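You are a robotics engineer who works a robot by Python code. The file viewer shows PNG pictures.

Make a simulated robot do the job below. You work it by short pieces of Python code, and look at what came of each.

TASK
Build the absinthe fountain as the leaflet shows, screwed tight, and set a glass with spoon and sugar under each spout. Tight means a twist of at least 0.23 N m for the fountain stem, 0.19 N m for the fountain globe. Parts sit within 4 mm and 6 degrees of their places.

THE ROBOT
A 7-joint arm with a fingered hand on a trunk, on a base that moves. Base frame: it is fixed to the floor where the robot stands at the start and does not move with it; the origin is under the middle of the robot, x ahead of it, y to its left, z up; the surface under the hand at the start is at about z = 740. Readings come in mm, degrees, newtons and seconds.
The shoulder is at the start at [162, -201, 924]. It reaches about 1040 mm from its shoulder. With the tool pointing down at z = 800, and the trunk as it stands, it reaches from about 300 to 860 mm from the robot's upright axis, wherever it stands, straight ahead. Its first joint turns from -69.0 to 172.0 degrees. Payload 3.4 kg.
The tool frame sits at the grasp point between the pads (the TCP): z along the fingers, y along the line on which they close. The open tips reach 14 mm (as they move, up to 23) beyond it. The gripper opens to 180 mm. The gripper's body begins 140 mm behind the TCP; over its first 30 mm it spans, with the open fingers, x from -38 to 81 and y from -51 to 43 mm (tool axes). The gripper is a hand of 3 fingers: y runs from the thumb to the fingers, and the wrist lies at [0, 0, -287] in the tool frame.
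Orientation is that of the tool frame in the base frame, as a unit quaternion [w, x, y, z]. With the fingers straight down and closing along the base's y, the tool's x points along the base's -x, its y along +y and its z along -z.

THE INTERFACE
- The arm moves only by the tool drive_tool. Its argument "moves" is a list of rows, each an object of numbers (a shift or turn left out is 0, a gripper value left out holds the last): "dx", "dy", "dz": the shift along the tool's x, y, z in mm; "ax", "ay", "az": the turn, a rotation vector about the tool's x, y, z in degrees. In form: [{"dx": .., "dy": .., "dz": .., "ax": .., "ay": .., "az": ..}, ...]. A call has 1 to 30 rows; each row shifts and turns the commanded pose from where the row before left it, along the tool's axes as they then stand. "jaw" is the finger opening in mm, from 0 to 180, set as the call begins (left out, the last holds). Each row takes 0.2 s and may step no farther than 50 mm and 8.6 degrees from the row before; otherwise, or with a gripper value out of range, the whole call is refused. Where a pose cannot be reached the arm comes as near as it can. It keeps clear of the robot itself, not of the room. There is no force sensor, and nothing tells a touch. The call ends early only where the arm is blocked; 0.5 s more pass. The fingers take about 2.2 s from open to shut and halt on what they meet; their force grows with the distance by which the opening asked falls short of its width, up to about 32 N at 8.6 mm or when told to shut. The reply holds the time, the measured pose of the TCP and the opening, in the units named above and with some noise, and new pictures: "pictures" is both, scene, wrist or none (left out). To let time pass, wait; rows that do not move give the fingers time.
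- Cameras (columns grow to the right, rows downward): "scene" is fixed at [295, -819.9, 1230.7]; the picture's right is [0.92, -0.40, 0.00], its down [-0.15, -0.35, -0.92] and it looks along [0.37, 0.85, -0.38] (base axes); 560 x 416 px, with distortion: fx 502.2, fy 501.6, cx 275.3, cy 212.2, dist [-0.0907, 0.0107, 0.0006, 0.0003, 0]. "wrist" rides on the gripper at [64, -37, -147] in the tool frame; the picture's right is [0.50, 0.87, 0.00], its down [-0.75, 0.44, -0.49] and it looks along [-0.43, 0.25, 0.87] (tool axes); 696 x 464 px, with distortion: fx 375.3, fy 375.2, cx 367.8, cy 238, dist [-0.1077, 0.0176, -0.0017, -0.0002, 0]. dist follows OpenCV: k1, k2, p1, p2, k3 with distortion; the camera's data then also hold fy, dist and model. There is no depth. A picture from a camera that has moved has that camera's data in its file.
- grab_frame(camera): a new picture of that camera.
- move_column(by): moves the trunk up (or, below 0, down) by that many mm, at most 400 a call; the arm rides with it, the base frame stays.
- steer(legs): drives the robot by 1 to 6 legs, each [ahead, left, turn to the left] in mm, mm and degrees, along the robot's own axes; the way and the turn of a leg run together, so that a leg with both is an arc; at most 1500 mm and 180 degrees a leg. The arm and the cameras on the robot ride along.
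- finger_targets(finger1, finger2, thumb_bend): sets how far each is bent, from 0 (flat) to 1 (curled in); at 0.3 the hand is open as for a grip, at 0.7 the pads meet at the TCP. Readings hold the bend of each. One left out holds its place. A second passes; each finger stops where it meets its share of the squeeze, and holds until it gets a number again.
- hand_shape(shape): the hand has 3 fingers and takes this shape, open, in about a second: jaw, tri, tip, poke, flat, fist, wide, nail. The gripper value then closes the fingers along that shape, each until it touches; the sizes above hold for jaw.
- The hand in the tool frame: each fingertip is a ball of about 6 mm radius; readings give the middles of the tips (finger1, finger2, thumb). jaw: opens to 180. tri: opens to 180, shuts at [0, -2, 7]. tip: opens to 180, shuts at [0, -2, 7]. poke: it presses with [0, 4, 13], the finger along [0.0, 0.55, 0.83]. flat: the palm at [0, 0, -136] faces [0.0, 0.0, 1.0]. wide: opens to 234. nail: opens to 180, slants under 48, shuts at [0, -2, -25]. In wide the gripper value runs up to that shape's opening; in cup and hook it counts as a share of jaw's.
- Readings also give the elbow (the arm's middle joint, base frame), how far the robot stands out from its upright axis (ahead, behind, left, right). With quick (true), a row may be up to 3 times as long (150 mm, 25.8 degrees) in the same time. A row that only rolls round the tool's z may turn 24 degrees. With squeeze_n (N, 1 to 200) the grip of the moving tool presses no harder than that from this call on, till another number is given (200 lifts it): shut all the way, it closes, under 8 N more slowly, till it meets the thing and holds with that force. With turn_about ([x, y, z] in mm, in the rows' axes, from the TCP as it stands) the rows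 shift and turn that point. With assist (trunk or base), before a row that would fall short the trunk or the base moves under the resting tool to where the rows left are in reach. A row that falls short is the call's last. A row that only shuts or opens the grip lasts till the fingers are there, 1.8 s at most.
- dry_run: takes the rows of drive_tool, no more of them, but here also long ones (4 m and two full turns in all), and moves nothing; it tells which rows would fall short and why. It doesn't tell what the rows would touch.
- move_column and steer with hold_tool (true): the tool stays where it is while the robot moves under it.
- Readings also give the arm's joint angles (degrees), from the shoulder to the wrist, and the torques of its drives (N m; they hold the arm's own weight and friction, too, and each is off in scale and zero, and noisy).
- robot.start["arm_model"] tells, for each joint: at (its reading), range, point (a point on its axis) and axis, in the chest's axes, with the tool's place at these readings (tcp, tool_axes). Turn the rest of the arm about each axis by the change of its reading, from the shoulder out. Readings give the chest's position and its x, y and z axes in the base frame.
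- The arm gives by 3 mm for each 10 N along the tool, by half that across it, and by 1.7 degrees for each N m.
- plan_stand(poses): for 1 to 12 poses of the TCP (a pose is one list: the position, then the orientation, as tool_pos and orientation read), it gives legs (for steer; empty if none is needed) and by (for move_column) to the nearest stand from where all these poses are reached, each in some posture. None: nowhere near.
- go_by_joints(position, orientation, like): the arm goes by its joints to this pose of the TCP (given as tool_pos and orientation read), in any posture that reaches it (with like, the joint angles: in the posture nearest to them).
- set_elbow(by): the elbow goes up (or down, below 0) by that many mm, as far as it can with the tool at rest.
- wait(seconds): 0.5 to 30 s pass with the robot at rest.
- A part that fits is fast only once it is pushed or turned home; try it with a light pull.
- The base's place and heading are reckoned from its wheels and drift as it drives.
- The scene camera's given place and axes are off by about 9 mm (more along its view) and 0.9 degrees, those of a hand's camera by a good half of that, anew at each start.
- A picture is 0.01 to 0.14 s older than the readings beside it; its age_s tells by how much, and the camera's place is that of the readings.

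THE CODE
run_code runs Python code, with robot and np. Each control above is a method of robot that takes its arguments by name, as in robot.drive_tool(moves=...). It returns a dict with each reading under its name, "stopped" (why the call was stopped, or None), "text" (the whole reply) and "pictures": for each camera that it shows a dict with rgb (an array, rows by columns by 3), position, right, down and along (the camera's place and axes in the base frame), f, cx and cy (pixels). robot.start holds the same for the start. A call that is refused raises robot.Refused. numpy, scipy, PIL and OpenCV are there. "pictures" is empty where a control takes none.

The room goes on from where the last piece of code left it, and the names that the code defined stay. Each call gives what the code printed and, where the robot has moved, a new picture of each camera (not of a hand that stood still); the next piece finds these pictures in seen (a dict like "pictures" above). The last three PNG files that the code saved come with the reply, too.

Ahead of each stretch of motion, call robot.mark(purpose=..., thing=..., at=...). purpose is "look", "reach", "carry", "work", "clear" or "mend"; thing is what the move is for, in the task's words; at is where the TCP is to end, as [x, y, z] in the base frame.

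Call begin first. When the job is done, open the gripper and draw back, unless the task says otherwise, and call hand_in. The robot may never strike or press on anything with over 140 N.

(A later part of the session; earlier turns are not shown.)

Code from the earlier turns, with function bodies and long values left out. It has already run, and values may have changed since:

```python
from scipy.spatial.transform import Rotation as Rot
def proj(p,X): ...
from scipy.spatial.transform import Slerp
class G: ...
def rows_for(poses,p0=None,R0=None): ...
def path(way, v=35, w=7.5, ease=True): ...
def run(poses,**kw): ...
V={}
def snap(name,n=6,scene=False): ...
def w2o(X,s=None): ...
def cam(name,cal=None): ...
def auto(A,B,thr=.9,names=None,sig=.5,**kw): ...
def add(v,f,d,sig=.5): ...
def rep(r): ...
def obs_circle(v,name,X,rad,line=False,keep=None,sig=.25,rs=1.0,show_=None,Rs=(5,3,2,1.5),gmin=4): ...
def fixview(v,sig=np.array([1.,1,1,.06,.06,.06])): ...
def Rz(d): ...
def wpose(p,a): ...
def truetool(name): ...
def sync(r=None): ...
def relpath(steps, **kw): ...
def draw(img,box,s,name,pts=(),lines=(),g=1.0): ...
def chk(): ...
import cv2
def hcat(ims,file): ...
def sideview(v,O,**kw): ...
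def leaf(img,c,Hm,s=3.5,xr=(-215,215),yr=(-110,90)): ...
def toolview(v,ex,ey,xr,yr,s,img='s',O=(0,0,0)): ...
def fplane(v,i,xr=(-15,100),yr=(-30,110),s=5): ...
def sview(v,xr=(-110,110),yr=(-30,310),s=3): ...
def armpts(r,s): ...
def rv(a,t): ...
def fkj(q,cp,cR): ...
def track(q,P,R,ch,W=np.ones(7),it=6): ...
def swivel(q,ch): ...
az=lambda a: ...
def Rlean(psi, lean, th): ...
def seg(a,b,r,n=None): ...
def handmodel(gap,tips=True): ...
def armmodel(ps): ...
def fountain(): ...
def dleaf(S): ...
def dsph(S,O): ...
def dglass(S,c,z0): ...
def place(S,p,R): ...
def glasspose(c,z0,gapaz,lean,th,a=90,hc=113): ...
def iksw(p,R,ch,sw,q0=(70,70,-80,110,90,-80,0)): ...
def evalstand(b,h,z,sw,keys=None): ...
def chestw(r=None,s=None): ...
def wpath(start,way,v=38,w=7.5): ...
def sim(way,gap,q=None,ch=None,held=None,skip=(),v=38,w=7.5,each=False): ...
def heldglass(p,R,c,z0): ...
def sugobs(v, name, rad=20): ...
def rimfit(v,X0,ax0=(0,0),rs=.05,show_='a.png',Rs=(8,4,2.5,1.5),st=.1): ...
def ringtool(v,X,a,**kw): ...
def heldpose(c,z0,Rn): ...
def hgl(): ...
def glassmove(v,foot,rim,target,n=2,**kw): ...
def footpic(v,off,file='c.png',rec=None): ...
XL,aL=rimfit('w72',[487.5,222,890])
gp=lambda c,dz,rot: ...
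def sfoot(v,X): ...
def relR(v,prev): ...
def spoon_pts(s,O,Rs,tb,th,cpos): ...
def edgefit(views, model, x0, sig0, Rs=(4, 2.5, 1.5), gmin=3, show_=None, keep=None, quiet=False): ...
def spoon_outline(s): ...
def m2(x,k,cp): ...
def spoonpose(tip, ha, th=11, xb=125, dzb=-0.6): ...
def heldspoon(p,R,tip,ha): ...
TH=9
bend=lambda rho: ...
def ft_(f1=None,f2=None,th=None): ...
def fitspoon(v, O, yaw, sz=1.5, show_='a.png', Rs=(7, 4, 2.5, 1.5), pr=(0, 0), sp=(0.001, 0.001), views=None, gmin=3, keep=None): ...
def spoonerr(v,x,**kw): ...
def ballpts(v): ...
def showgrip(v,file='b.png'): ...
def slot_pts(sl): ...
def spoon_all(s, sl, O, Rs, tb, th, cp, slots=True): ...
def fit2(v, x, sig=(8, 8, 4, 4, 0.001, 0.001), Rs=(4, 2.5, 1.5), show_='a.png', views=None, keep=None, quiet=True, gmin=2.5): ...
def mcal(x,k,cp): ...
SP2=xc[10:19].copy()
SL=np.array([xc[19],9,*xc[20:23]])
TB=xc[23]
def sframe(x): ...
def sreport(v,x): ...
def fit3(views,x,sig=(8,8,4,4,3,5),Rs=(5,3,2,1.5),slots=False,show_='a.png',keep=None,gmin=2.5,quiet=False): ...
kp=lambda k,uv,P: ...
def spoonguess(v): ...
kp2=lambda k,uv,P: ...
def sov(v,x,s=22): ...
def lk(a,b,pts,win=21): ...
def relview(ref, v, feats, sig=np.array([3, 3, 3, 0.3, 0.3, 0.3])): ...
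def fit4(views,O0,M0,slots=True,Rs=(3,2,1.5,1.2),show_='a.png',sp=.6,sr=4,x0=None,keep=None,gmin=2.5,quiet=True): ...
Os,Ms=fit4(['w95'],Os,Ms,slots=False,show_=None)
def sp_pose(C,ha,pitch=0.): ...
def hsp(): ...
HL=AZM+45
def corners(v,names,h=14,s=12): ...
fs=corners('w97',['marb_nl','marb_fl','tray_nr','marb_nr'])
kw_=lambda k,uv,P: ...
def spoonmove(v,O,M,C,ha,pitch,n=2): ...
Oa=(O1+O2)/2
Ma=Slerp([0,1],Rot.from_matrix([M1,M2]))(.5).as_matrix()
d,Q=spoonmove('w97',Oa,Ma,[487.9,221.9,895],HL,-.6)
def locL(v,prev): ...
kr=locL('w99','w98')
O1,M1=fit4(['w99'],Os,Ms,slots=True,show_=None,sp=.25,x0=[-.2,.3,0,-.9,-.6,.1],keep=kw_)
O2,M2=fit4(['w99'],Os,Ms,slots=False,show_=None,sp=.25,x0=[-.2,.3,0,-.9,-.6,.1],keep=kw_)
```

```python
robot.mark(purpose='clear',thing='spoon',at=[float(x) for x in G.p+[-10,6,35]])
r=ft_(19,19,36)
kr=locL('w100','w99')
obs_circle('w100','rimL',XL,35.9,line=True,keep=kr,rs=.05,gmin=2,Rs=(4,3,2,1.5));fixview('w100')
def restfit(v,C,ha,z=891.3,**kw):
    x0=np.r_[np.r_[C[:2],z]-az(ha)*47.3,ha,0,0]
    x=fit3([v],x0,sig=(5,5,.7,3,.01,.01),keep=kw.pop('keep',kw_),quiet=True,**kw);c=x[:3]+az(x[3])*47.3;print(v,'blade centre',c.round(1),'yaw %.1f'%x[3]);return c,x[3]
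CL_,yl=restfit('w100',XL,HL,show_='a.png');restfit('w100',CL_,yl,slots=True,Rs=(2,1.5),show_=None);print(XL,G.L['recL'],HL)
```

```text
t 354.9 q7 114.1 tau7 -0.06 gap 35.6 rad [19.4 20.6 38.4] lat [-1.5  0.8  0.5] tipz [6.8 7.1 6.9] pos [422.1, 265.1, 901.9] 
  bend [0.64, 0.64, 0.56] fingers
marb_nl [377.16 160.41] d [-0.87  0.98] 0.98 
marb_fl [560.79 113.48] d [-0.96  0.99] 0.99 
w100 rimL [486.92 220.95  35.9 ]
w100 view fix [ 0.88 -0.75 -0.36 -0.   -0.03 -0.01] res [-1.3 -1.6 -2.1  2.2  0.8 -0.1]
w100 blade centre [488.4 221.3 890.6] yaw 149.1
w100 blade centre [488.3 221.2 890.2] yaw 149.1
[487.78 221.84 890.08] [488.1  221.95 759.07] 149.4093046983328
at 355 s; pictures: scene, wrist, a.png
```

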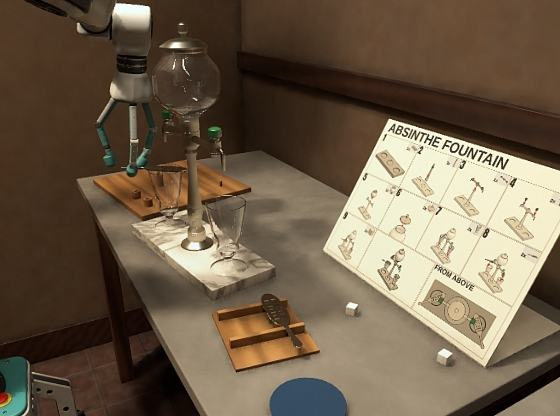

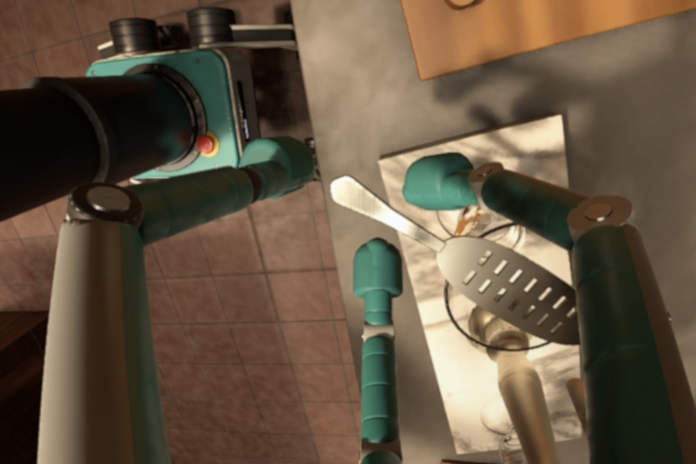

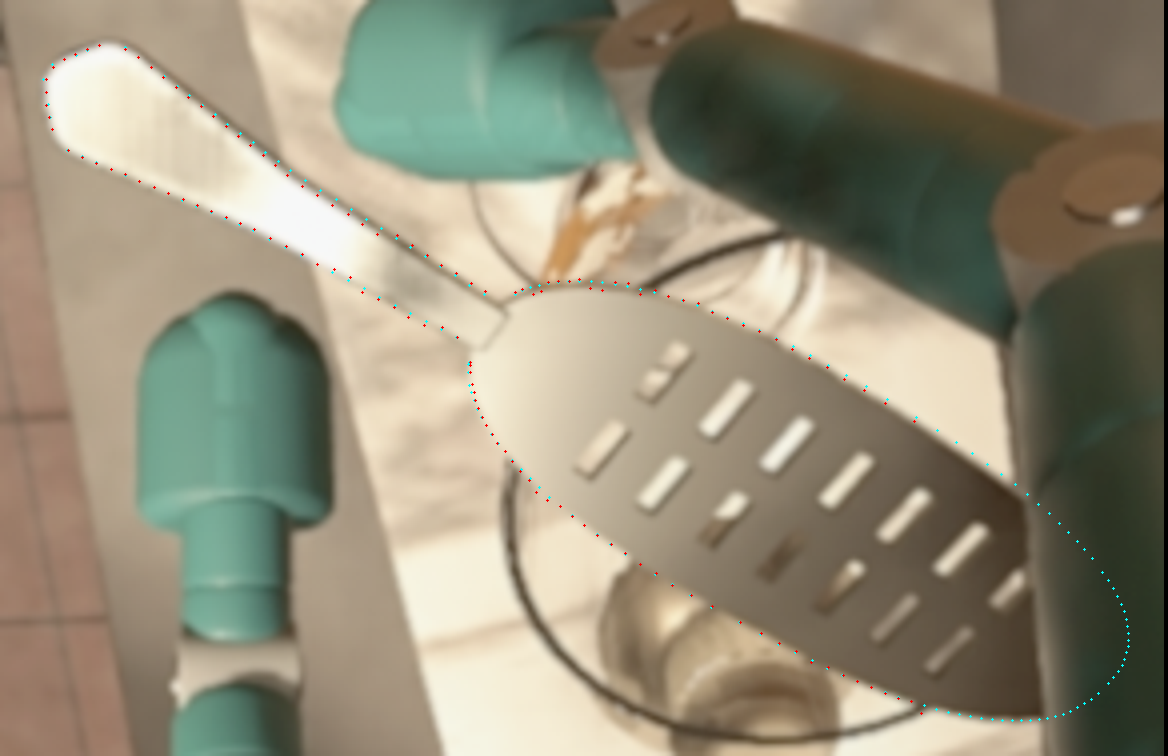

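```python
SPL=np.c_[(np.r_[CL_[:2],891.3]-az(yl)*47.3)+np.c_[np.vstack([spoon_outline(SP2)[0][::2],spoon_outline(SP2)[0][::2]*[1,-1]]),np.zeros(2*len(spoon_outline(SP2)[0][::2]))]@Rz(yl).T,np.full(2*len(spoon_outline(SP2)[0][::2]),1.5)]
O93,M93=sreport('w93',np.r_[514.7,-128.41,760.87,267.5,0,0])
def grasp2(x):
    O,M=sframe(x);R=Rlean(180-90-(x[3]+180),x[3]+180,TH);return O-R@(np.array([.3,O93[1],O93[2]])+3*np.array([0,.988,-.156])),R
x2=np.r_[575.05,-129.15,760.7,266.5,0,0];pS2,RS2=grasp2(x2);print(pS2)
p0,R0=truetool('w100')
hp=lambda p,ha,th=TH:(np.array(p,float),Rlean(180-90-(ha+180),ha+180,th))
way=[(p0+[-2,1,26],R0),hp([380,225,940],158,6),hp([355,80,935],188,5),hp([400,-100,925],224,6),hp([520,-235,870],260),(pS2+[0,0,28],RS2)]
q=sim(way,[27,27,64],each=True,v=38,w=7.5)
H=handmodel([27,27,64]);print([round(dsph(place(H,p,R),SPL),1) for p,R in wpath((p0,R0),way)[:8]])
```

```text
spoon [ 514.7  -128.41  760.87  267.5     0.      0.  ] 
balls in spoon [[119.9, -14.4, 0.9], [120.9, 13.4, 1.7], [161.7, 0.1, 7.6]] 
in tool [  1.3 127.2 -10.6] [-0.01 -0.99  0.16] [-0.   -0.16 -0.99]
[ 567.39 -259.25  770.16]
[418. 263. 925.] [ 41.  49. 999. 434.  34. 907.  33.   0.] [ 70.  30. -97. 111.  74. -77. 115.] -5
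[392. 241. 938.] [ 62.  56. 999. 447.  50. 921.  26.   0.] [ 71.  33. -98. 118.  74. -79. 112.] -4
[374. 208. 940.] [ 66.  61. 999. 447.  60. 922.  21.   0.] [  72.   38. -100.  123.   72.  -79.  106.] -2
[365. 172. 939.] [ 62.  53. 999. 439.  71. 922.  18.   0.] [  73.   43. -101.  126.   72.  -79.   96.] 0
[358. 133. 937.] [ 58.  50. 999. 431.  90. 920.  16.   0.] [  73.   48. -103.  128.   71.  -78.   86.] 2
[355.  93. 936.] [ 58.  52. 999. 424. 114. 918.  14.   0.] [  74.   53. -105.  130.   70.  -77.   75.] 4
[356.  55. 934.] [ 63.  58. 999. 416. 131. 917.  14.   0.] [  75.   58. -106.  130.   70.  -76.   63.] 6
[362.  16. 932.] [ 70.  67. 999. 407. 117. 915.  16.   0.] [  76.   62. -107.  128.   70.  -75.   50.] 8
[372. -24. 931.] [ 82.  81. 999. 398. 108. 913.  18.   0.] [  77.   65. -108.  126.   71.  -75.   37.] 10
[385. -62. 928.] [ 97.  96. 999. 387. 105. 911.  22.   0.] [  78.   67. -108.  122.   72.  -74.   24.] 12
[399. -97. 925.] [115. 114. 999. 376. 107. 908.  26.   0.] [  79.   68. -109.  118.   72.  -73.   11.] 13
[ 416. -130.  920.] [130. 123. 999. 360. 113. 903.  30.   0.] [  79.   69. -109.  114.   73.  -72.   -1.] 14
[ 441. -162.  912.] [145. 135. 999. 337. 122. 894.  37.   0.] [  79.   67. -110.  107.   74.  -70.  -13.] 16
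[ 469. -193.  900.] [162. 148. 999. 310. 133. 882.  37.   0.] [  79.   65. -110.   99.   75.  -68.  -26.] 17
[ 497. -218.  885.] [176. 157. 999. 281. 143. 867.  36.   0.] [  78.   61. -111.   90.   77.  -66.  -38.] 19
[ 522. -236.  868.] [181. 165. 999. 253. 149. 850.  36.   0.] [  76.   57. -111.   82.   78.  -63.  -49.] 21
[ 543. -249.  842.] [178. 173. 999. 224. 152. 824.  36.   0.] [  74.   53. -111.   72.   81.  -60.  -56.] 23
[ 560. -257.  813.] [174. 173. 999. 198. 158. 795.  37.   0.] [  70.   47. -110.   62.   84.  -57.  -63.] 25
[ 567. -259.  798.] [172. 171. 999. 185. 161. 780.  38.   0.] [  68.   44. -109.   56.   86.  -56.  -68.] 26
19 rows; arm-F,hand-F,held-F,leaf,glass,zmin,qmargin [ 41.  49. 999. 185.  34. 780.  14.] ikerr 0.0 end q [  68.   44. -109.   56.   86.  -56.  -68.] sw 26 end [172. 171. 999. 185. 161. 780.  38.]
[np.float64(18.7), np.float64(27.7), np.float64(43.8), np.float64(68.3), np.float64(95.9), np.float64(123.5), np.float64(150.4), np.float64(178.5)]
at 355 s; pictures: none, as the robot has not moved
```

```python
def run_up(up,way,v=38,w=7.5,**kw):
    # straight-up rows first, then a flowing path; one call
    sync();p0=G.p.copy();pre=[(p0+np.array(u,float),G.R) for u in up];G.p=pre[-1][0];ps=pre+path([wpose(*x) for x in way],v,w);G.p=p0
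    t=robot.dry_run(moves=rows_for(ps[:30]))['text']
    if not t.startswith('every row'): print('NOT RUN',t);return None
    r=run(ps,**kw);rep(r);return r
robot.mark(purpose='reach',thing='spoon',at=[float(x) for x in w2o(pS2)])
r=run_up([[0,0,9],[-1,0,24]],way[1:])
snap('w101',12,True)
ka=lambda k,uv,P:uv[:,0]<575
x2=fit3(['w101'],x2,sig=(8,8,5,4,.01,.01),keep=ka,Rs=(10,7,4,2.5,1.5),show_=None)
x2=fit2('w101',x2,Rs=(2.5,1.5,1.2),keep=ka);sreport('w101',x2);print(grasp2(x2)[0]-truetool('w101')[0])
```

```text
t 359.4 world [ 564.2  -259.51  801.08] err [-3.19 -0.26  2.92] psi 3.8 roterr [0.09 0.06 0.26] gap 34.9 
  q [69.4, 46.2, -109.9, 59.5, 84.4, -56.0, -65.1] tau [21.78, 5.41, 5.51, -1.18, -0.76, -0.04, -0.05] elbow [257.3, -185.8, 1290.7] 
  tips [[17.5, 8.4, 6.8], [-18.2, 9.6, 7.1], [0.5, -38.4, 6.9]] 
fit [ 574.35 -129.22  761.33  266.38   -0.      0.  ] 
 +- [0.15 0.12 0.28 0.05 0.01 0.01] rms 0.43 [153]
spoon [ 574.32 -129.21  761.32  266.39   -0.      0.  ] 
balls in spoon [[123.4, -19.4, 31.7], [122.4, 16.3, 31.2], [169.7, -2.5, 39.0]] 
in tool [ -1.5 135.3  18.6] [-0.   -0.99  0.16] [ 0.   -0.16 -0.99]
[  2.21   0.22 -30.3 ]
at 359 s; pictures: scene, wrist, a.png
```

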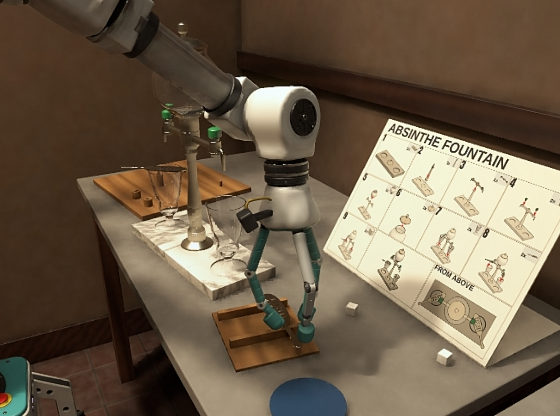

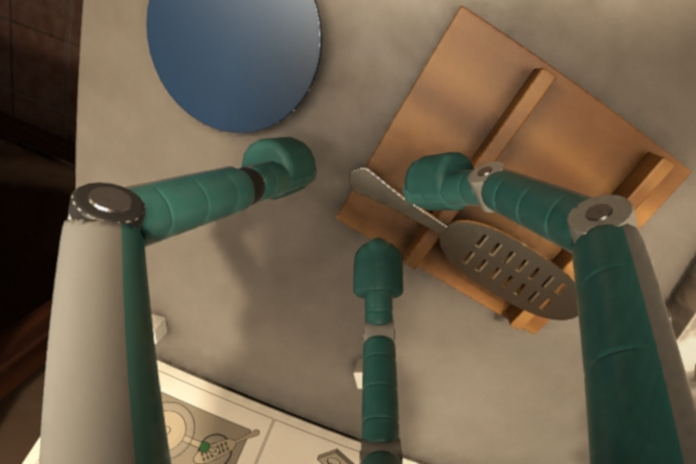

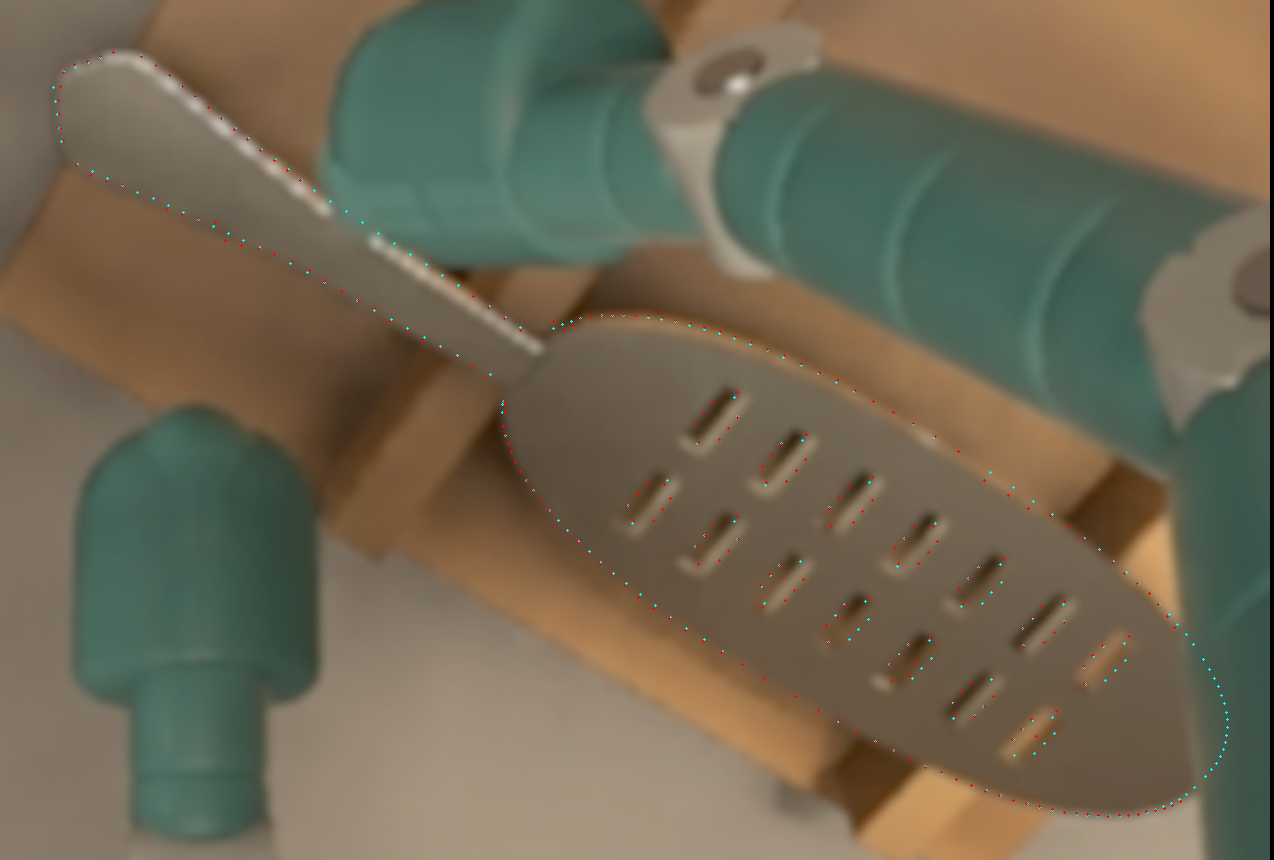

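```python
pt,Rt=truetool('w101');pg_,Rg_=grasp2(x2);d=pg_-pt+[0,0,.8]
sync();r=relpath([(np.r_[d[:2],d[2]*.5],1,Rg_@Rt.T),([0,0,d[2]*.38],1),([0,0,d[2]*.12],1)])
snap('w102',12,True)
ka=lambda k,uv,P:uv[:,0]<572
xa=fit3(['w102'],x2,sig=(8,8,5,4,.01,.01),keep=ka,Rs=(7,4,2.5,1.5),show_=None)
xb=fit2('w102',xa,Rs=(2.5,1.5,1.2),keep=ka);sreport('w102',xa);sreport('w102',xb);print(grasp2(xa)[0]-truetool('w102')[0],grasp2(xb)[0]-truetool('w102')[0])
```

```text
t 361.3 world [ 567.14 -258.6   770.  ] err [ 0.22  0.75 -1.35] psi 3.2 roterr [ 0.06 -0.05 -0.38] gap 34.9 
  q [65.5, 42.0, -108.4, 51.7, 86.1, -53.9, -69.1] tau [22.97, 5.08, 5.0, -1.21, -0.7, -0.02, 0.01] elbow [269.5, -162.8, 1267.8] 
  tips [[17.5, 8.4, 6.8], [-18.2, 9.6, 7.1], [0.5, -38.4, 6.9]] 
  dF [-0.42 -0.21 -0.66 -0.01 -0.11  0.08]
fit [ 574.   -129.46  761.13  266.54   -0.      0.  ] 
 +- [0.2  0.1  0.34 0.06 0.01 0.01] rms 0.35 [140]
spoon [ 574.   -129.46  761.13  266.54   -0.      0.  ] 
balls in spoon [[122.2, -16.6, 0.8], [120.9, 19.1, 0.3], [168.3, 0.6, 8.1]] 
in tool [  0.4 129.1 -11.6] [ 0.   -0.99  0.16] [ 0.   -0.16 -0.99]
spoon [ 574.09 -129.45  760.84  266.54   -0.      0.  ] 
balls in spoon [[122.2, -16.7, 1.1], [120.9, 19.0, 0.6], [168.3, 0.5, 8.4]] 
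in tool [  0.3 129.2 -11.3] [ 0.   -0.99  0.16] [ 0.   -0.16 -0.99]
[-0.72 -0.96  0.6 ] [-0.63 -0.95  0.31]
at 361 s; pictures: scene, wrist, a.png
```

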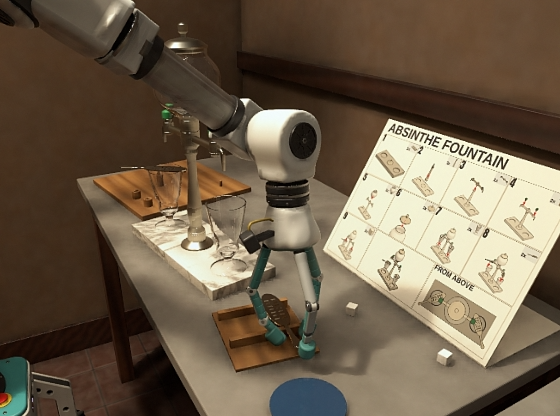

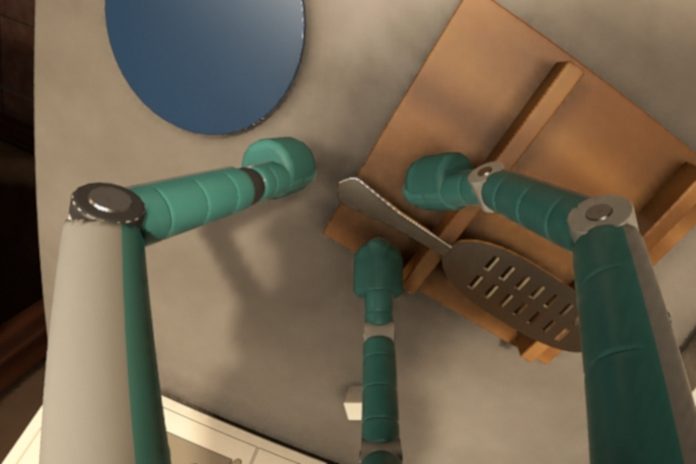

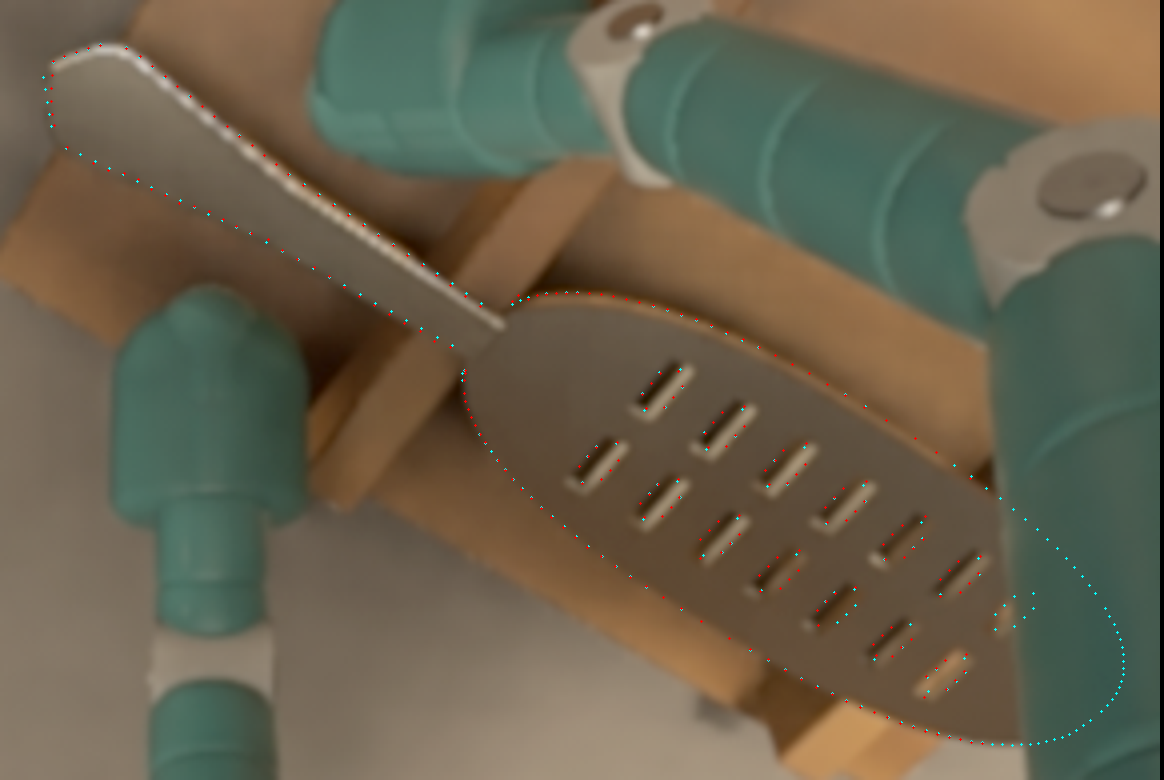

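```python
import inspect
snap('w103',12,True)
print(truetool('w103'),truetool('w102')[0])
from PIL import Image
Image.fromarray(cam('w103')['rgb'].astype(np.uint8)).resize((1392,928)).save('b.png')
xc=fit2('w103',xb,keep=kp2)
sreport('w103',xc)
pg,Rg=grasp2(xc);print(pg-truetool('w103')[0])
```

```text
(array([ 567.14, -258.6 ,  770.  ]), array([[-1.  ,  0.06, -0.01],
       [ 0.06,  0.99, -0.16],
       [ 0.  , -0.16, -0.99]])) [ 567.14 -258.6   770.  ]
spoon [ 574.02 -129.45  760.86  266.57   -0.      0.  ] 
balls in spoon [[122.2, -16.7, 1.1], [120.9, 19.0, 0.6], [168.3, 0.5, 8.4]] 
in tool [  0.4 129.2 -11.3] [ 0.   -0.99  0.16] [ 0.   -0.16 -0.99]
[-0.62 -0.95  0.33]
at 361 s; pictures: b.png, a.png
```

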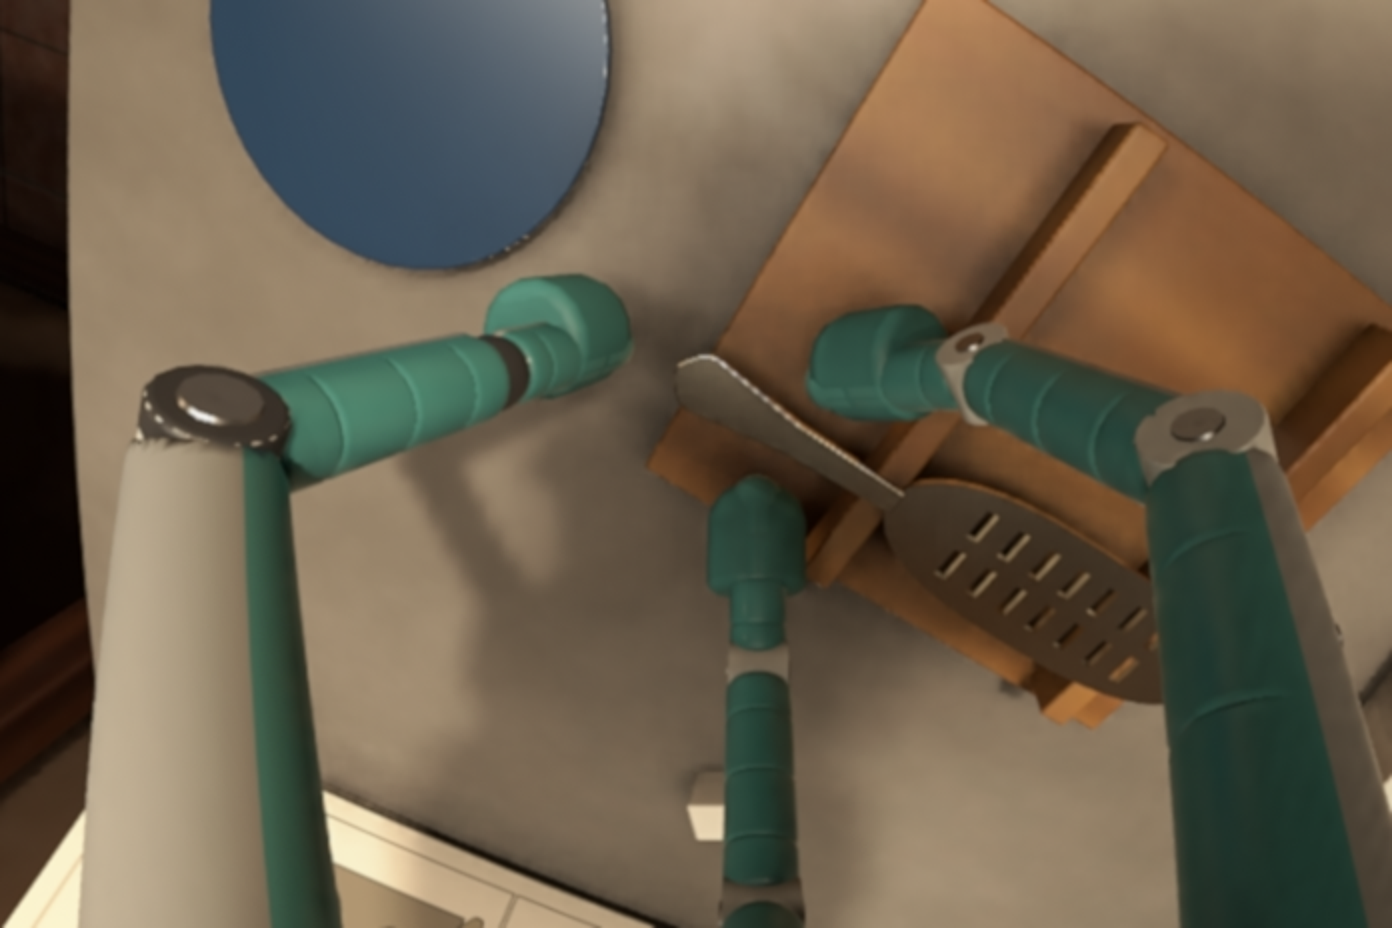

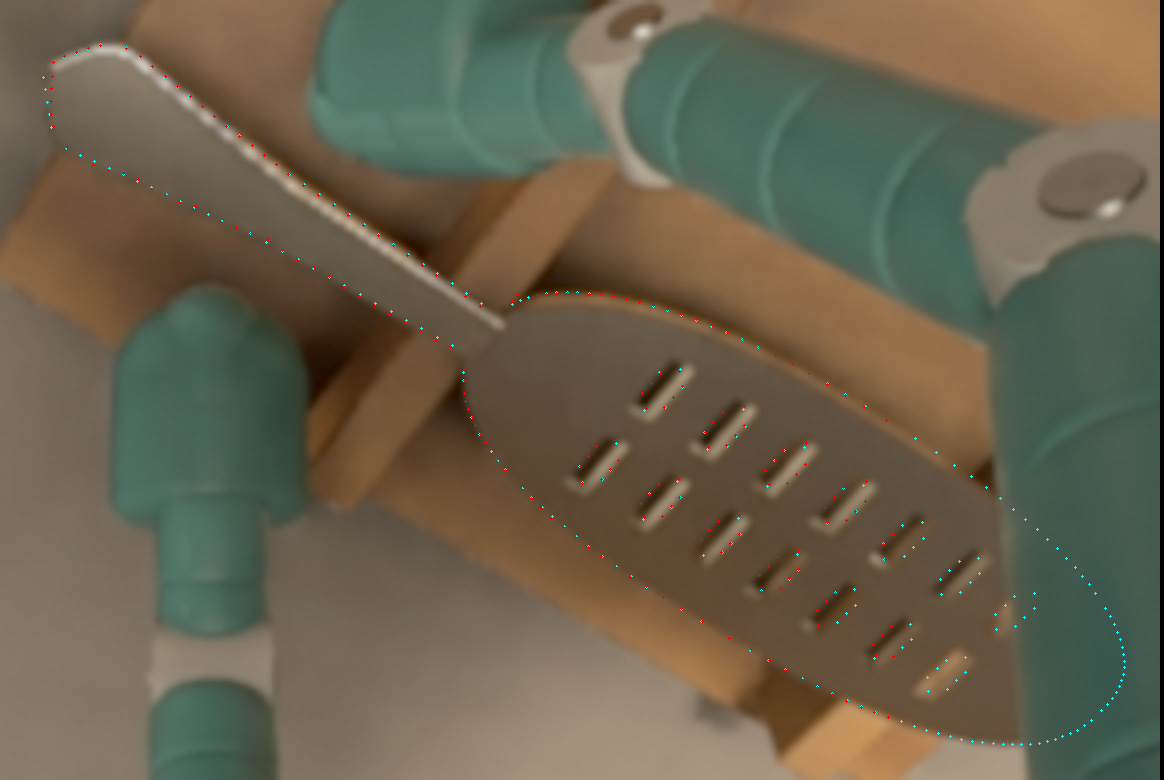

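```python
print(O93, Os, Ms, Oa, Ma)
for k in list(V.keys())[-26:]:
    if k[0]=='w': 
        t=np.array(V[k][2]['fingertips']);print(k,V[k][2]['clock'],truetool(k)[0].round(1),np.hypot(t[:,0],t[:,1]).round(1),t[:,2])
print(SP2, TB)
```

```text
[  1.31 127.23 -10.57] [  1.69 125.45  -9.17] [[-0.01 -1.    0.04]
 [-0.99  0.01 -0.14]
 [ 0.14 -0.04 -0.99]] [  1.41 126.13  -7.06] [[-0.01 -1.    0.03]
 [-0.99  0.01 -0.13]
 [ 0.13 -0.03 -0.99]]
w91 341.8 [ 508.9 -256.5  782. ] [11.8 12.  30.8] [6.9 6.4 6.9]
w92 343.4 [ 509.4 -256.1  771.4] [16.8 15.7 33.7] [7.3 7.2 7.2]
w93 344.0 [ 509.1 -255.6  770.3] [16.8 15.5 33.7] [7.3 6.7 7.2]
w94 345.0 [ 509.2 -255.5  769.9] [11.4 11.4 28.6] [7.1 6.7 7. ]
w95 345.9 [ 508.5 -255.3  780.8] [11.9 10.7 29.5] [7.8 6.6 7.1]
w96 347.2 [ 506.4 -254.5  813.2] [11.9 10.7 29.5] [7.8 6.6 7.1]
w97 352.6 [423.  260.2 917.2] [11.9 10.7 29.5] [7.8 6.6 7.1]
w98 353.5 [420.1 263.  903.7] [11.9 10.7 29.5] [7.8 6.6 7.1]
w99 354.1 [420.1 262.1 900.4] [11.9 10.7 29.5] [7.8 6.6 7.1]
w100 354.9 [420.2 262.1 900.4] [19.4 20.6 38.4] [6.8 7.1 6.9]
w101 359.4 [ 564.2 -259.5  801.1] [19.4 20.6 38.4] [6.8 7.1 6.9]
w102 361.3 [ 567.1 -258.6  770. ] [19.4 20.6 38.4] [6.8 7.1 6.9]
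w103 361.3 [ 567.1 -258.6  770. ] [19.4 20.6 38.4] [6.8 7.1 6.9]
[ 94.93  16.78   2.41 123.41   2.89   3.95 146.03   6.66 152.74] 1.2813472401630572
at 361 s; pictures: none, as the robot has not moved
```

```python
p,R=truetool('w93');print(Rot.from_matrix(R).as_euler('ZXY',degrees=True), Rot.from_matrix(truetool('w103')[1]).as_euler('ZXY',degrees=True))
x93=np.r_[p+R@O93,xb[3],0,0]
print(x93)
x93=fit2('w93',x93,keep=kp2,show_='a.png');sreport('w93',x93)
x92=fit2('w92',x93,keep=kp2,show_='c.png');sreport('w92',x92)
hcat([draw(cam(v)['rgb'],(300,150,600,370),3,None,g=.8) for v in ('w93','w103')],'b.png')
```

```text
[ -3.1   -9.01 180.  ] [  -3.22   -9.06 -179.99]
[ 514.7  -128.41  760.87  266.54    0.      0.  ]
spoon [ 514.78 -128.42  760.64  267.51    0.      0.  ] 
balls in spoon [[119.9, -14.6, 1.2], [120.9, 13.3, 1.9], [161.7, -0.0, 7.9]] 
in tool [  1.2 127.3 -10.3] [-0.01 -0.99  0.16] [-0.   -0.16 -0.99]
spoon [ 514.88 -128.33  760.88  267.52    0.      0.  ] 
balls in spoon [[120.4, -14.5, 2.1], [121.1, 13.5, 2.1], [162.3, 0.2, 8.7]] 
in tool [  1.3 127.9  -9.6] [-0.01 -0.99  0.16] [ 0.01 -0.16 -0.99]
at 361 s; pictures: a.png, c.png, b.png
```

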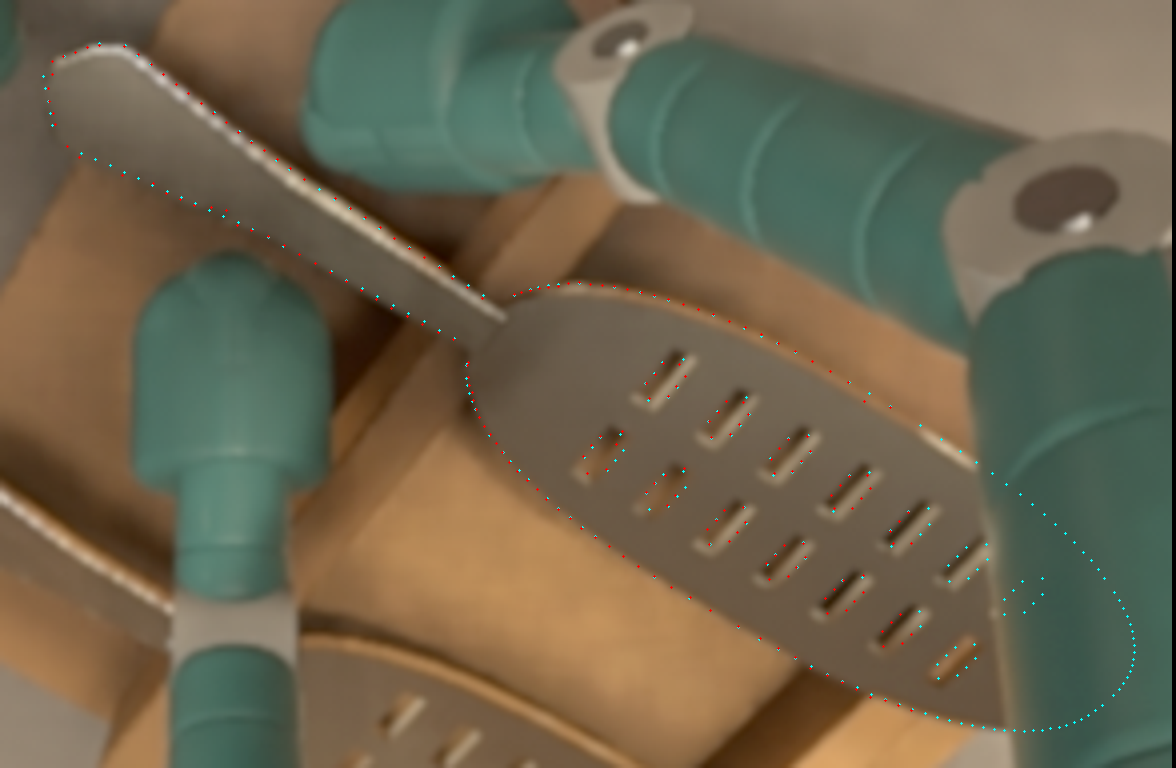

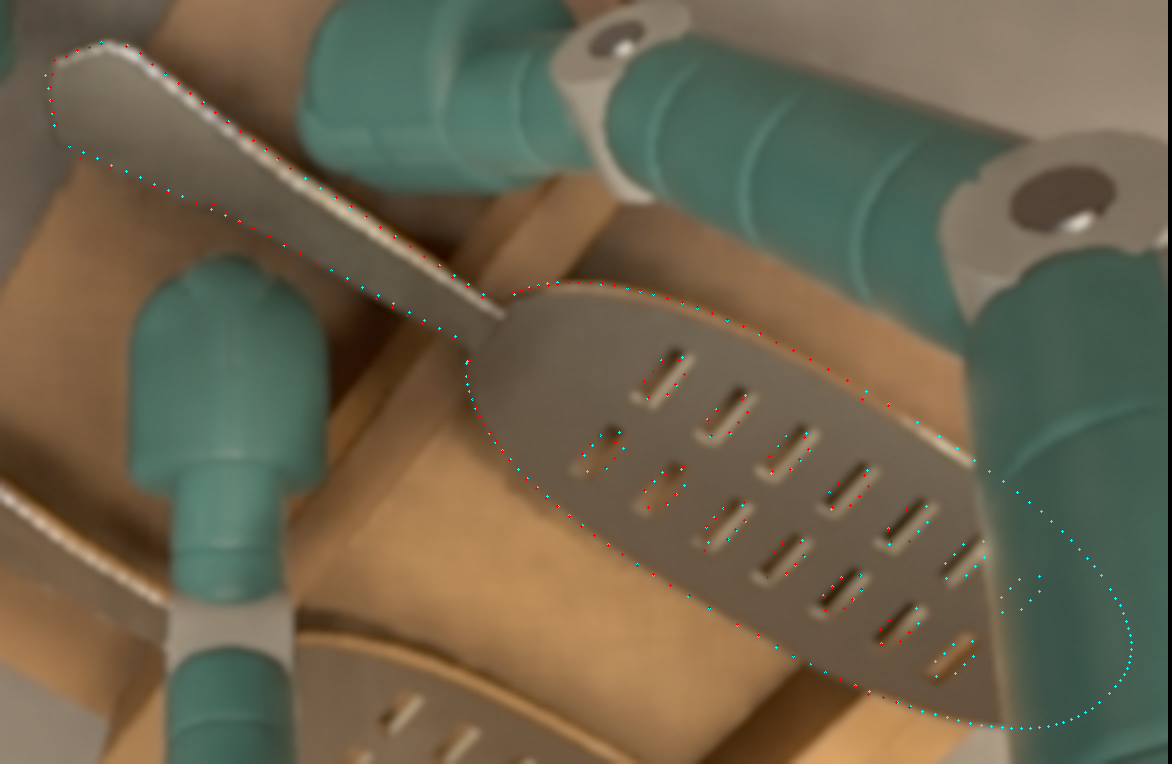

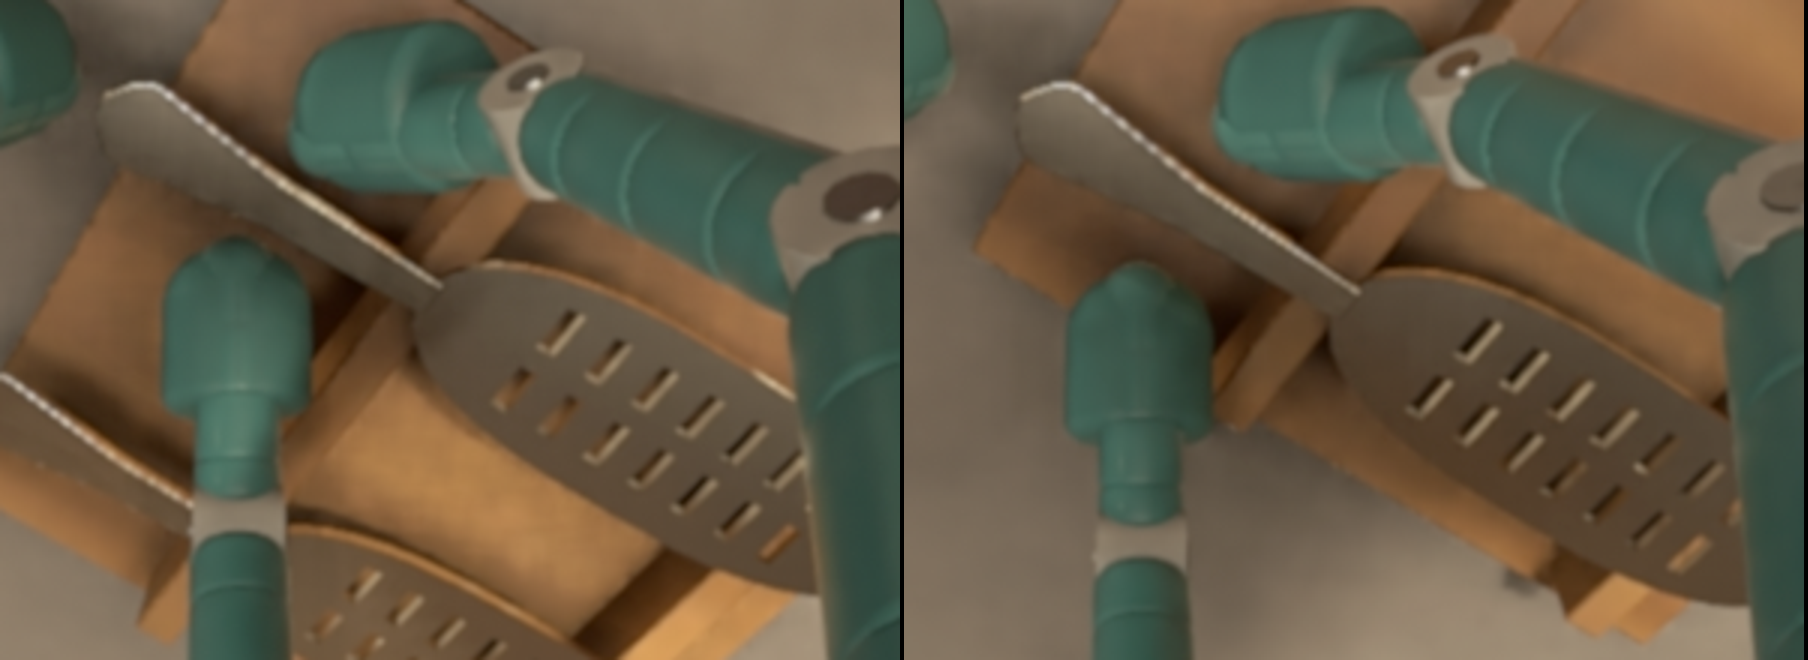

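```python
robot.mark(purpose='reach',thing='spoon',at=[566.5,-258.6,770.7])
relpath([([-0.6,0,0.8],1)])
snap('w104',12)
xc=fit2('w104',xc,keep=kp2)
sreport('w104',xc)
pg,Rg=grasp2(xc);print(pg-truetool('w104')[0])
```

```text
t 361.6 world [ 567.19 -258.8   770.02] err [ 0.87  0.56 -2.13] psi 3.2 roterr [ 0.05 -0.07 -0.37] gap 34.9 
  q [65.5, 42.1, -108.4, 51.7, 86.0, -53.9, -69.1] tau [22.32, 5.58, 4.79, -1.73, -0.72, -0.13, -0.07] elbow [269.5, -162.8, 1267.8] 
  tips [[17.5, 8.4, 6.8], [-18.2, 9.6, 7.1], [0.5, -38.4, 6.9]] 
  dF [-1.34  1.72  1.56 -0.33 -0.48  0.  ]
spoon [ 574.13 -129.41  760.7   266.56   -0.      0.  ] 
balls in spoon [[122.4, -16.7, 1.3], [121.1, 19.0, 0.8], [168.6, 0.5, 8.5]] 
in tool [  0.4 129.4 -11.2] [ 0.   -0.99  0.16] [-0.   -0.16 -0.99]
[-0.58 -0.71  0.15]
at 362 s; pictures: scene, wrist, a.png
```

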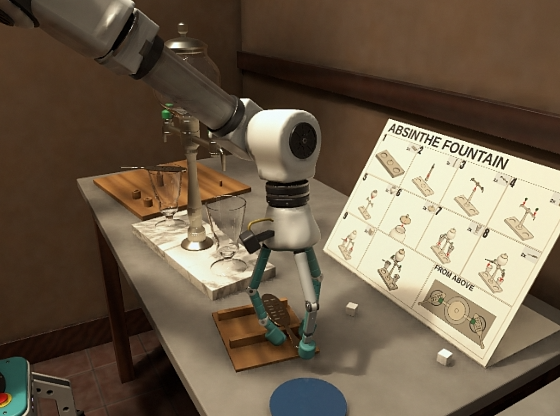

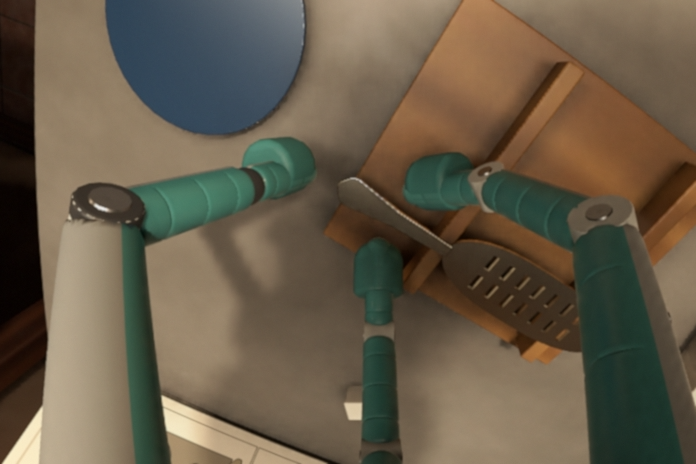

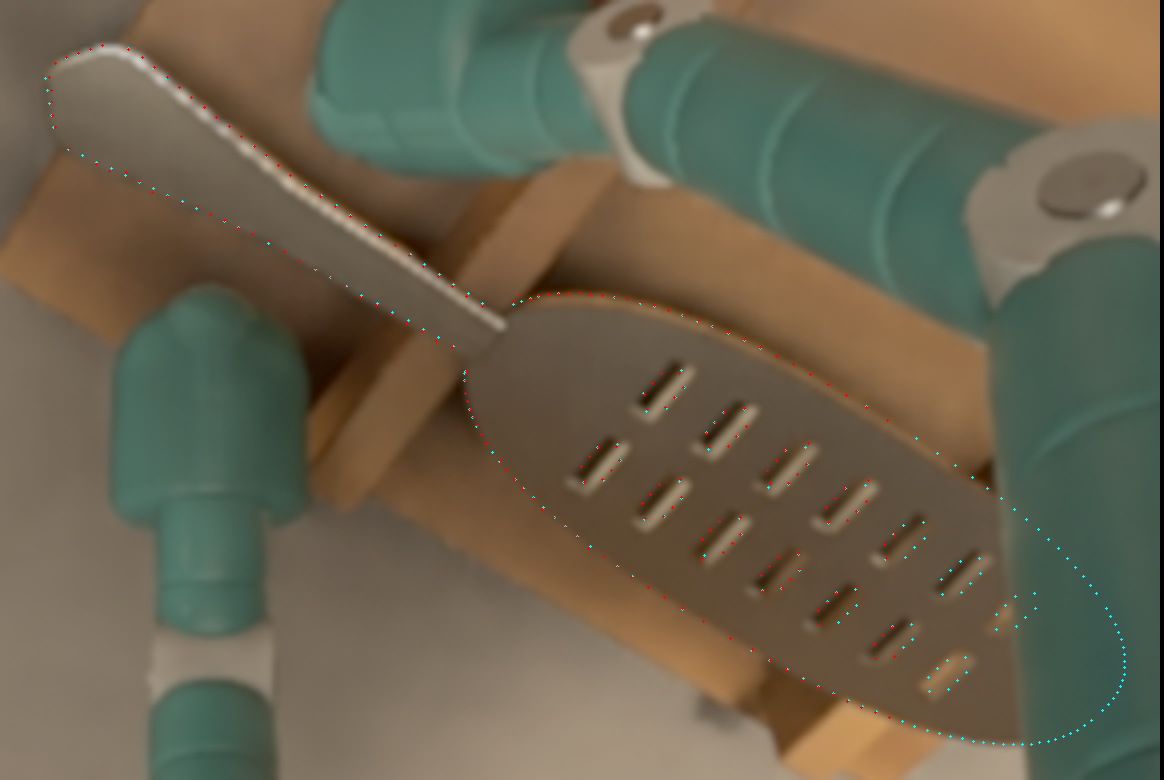

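```python
ft_(9.2,9.2,24.7)
snap('w105',12,True)
xd=fit3(['w105'],xc,sig=(4,4,.5,3,2,5),keep=kp2,quiet=True)
sreport('w105',xd)
x94=fit3(['w94'],x93,sig=(4,4,.5,3,2,5),keep=kp2,quiet=True,show_='c.png');sreport('w94',x94)
hcat([draw(cam(v)['rgb'],(290,140,450,300),5,None,g=.8) for v in ('w94','w105')],'b.png')
```

```text
t 363.0 q7 -69.1 tau7 -0.14 gap 18.5 rad [10.4 11.6 26.8] lat [0.  0.9 0.4] tipz [8.5 8.2 7.2] pos [569.8, -256.0, 770.1] 
  bend [0.68, 0.68, 0.61] fingers
spoon [ 572.68 -130.9   760.77  267.38   -0.37    1.79] 
balls in spoon [[124.3, -8.7, -0.3], [124.6, 10.8, -0.6], [155.8, -0.2, 5.6]] 
in tool [  1.7 128.1 -10.9] [-0.01 -0.99  0.15] [ 0.03 -0.15 -0.99]
spoon [ 516.03 -130.02  760.68  266.98   -0.15    0.87] 
balls in spoon [[121.7, -10.4, 1.2], [121.8, 10.1, 1.4], [155.0, -0.5, 6.3]] 
in tool [ -0.  125.6 -10.2] [-0.   -0.99  0.15] [ 0.01 -0.15 -0.99]
at 363 s; pictures: scene, wrist, a.png, c.png, b.png
```

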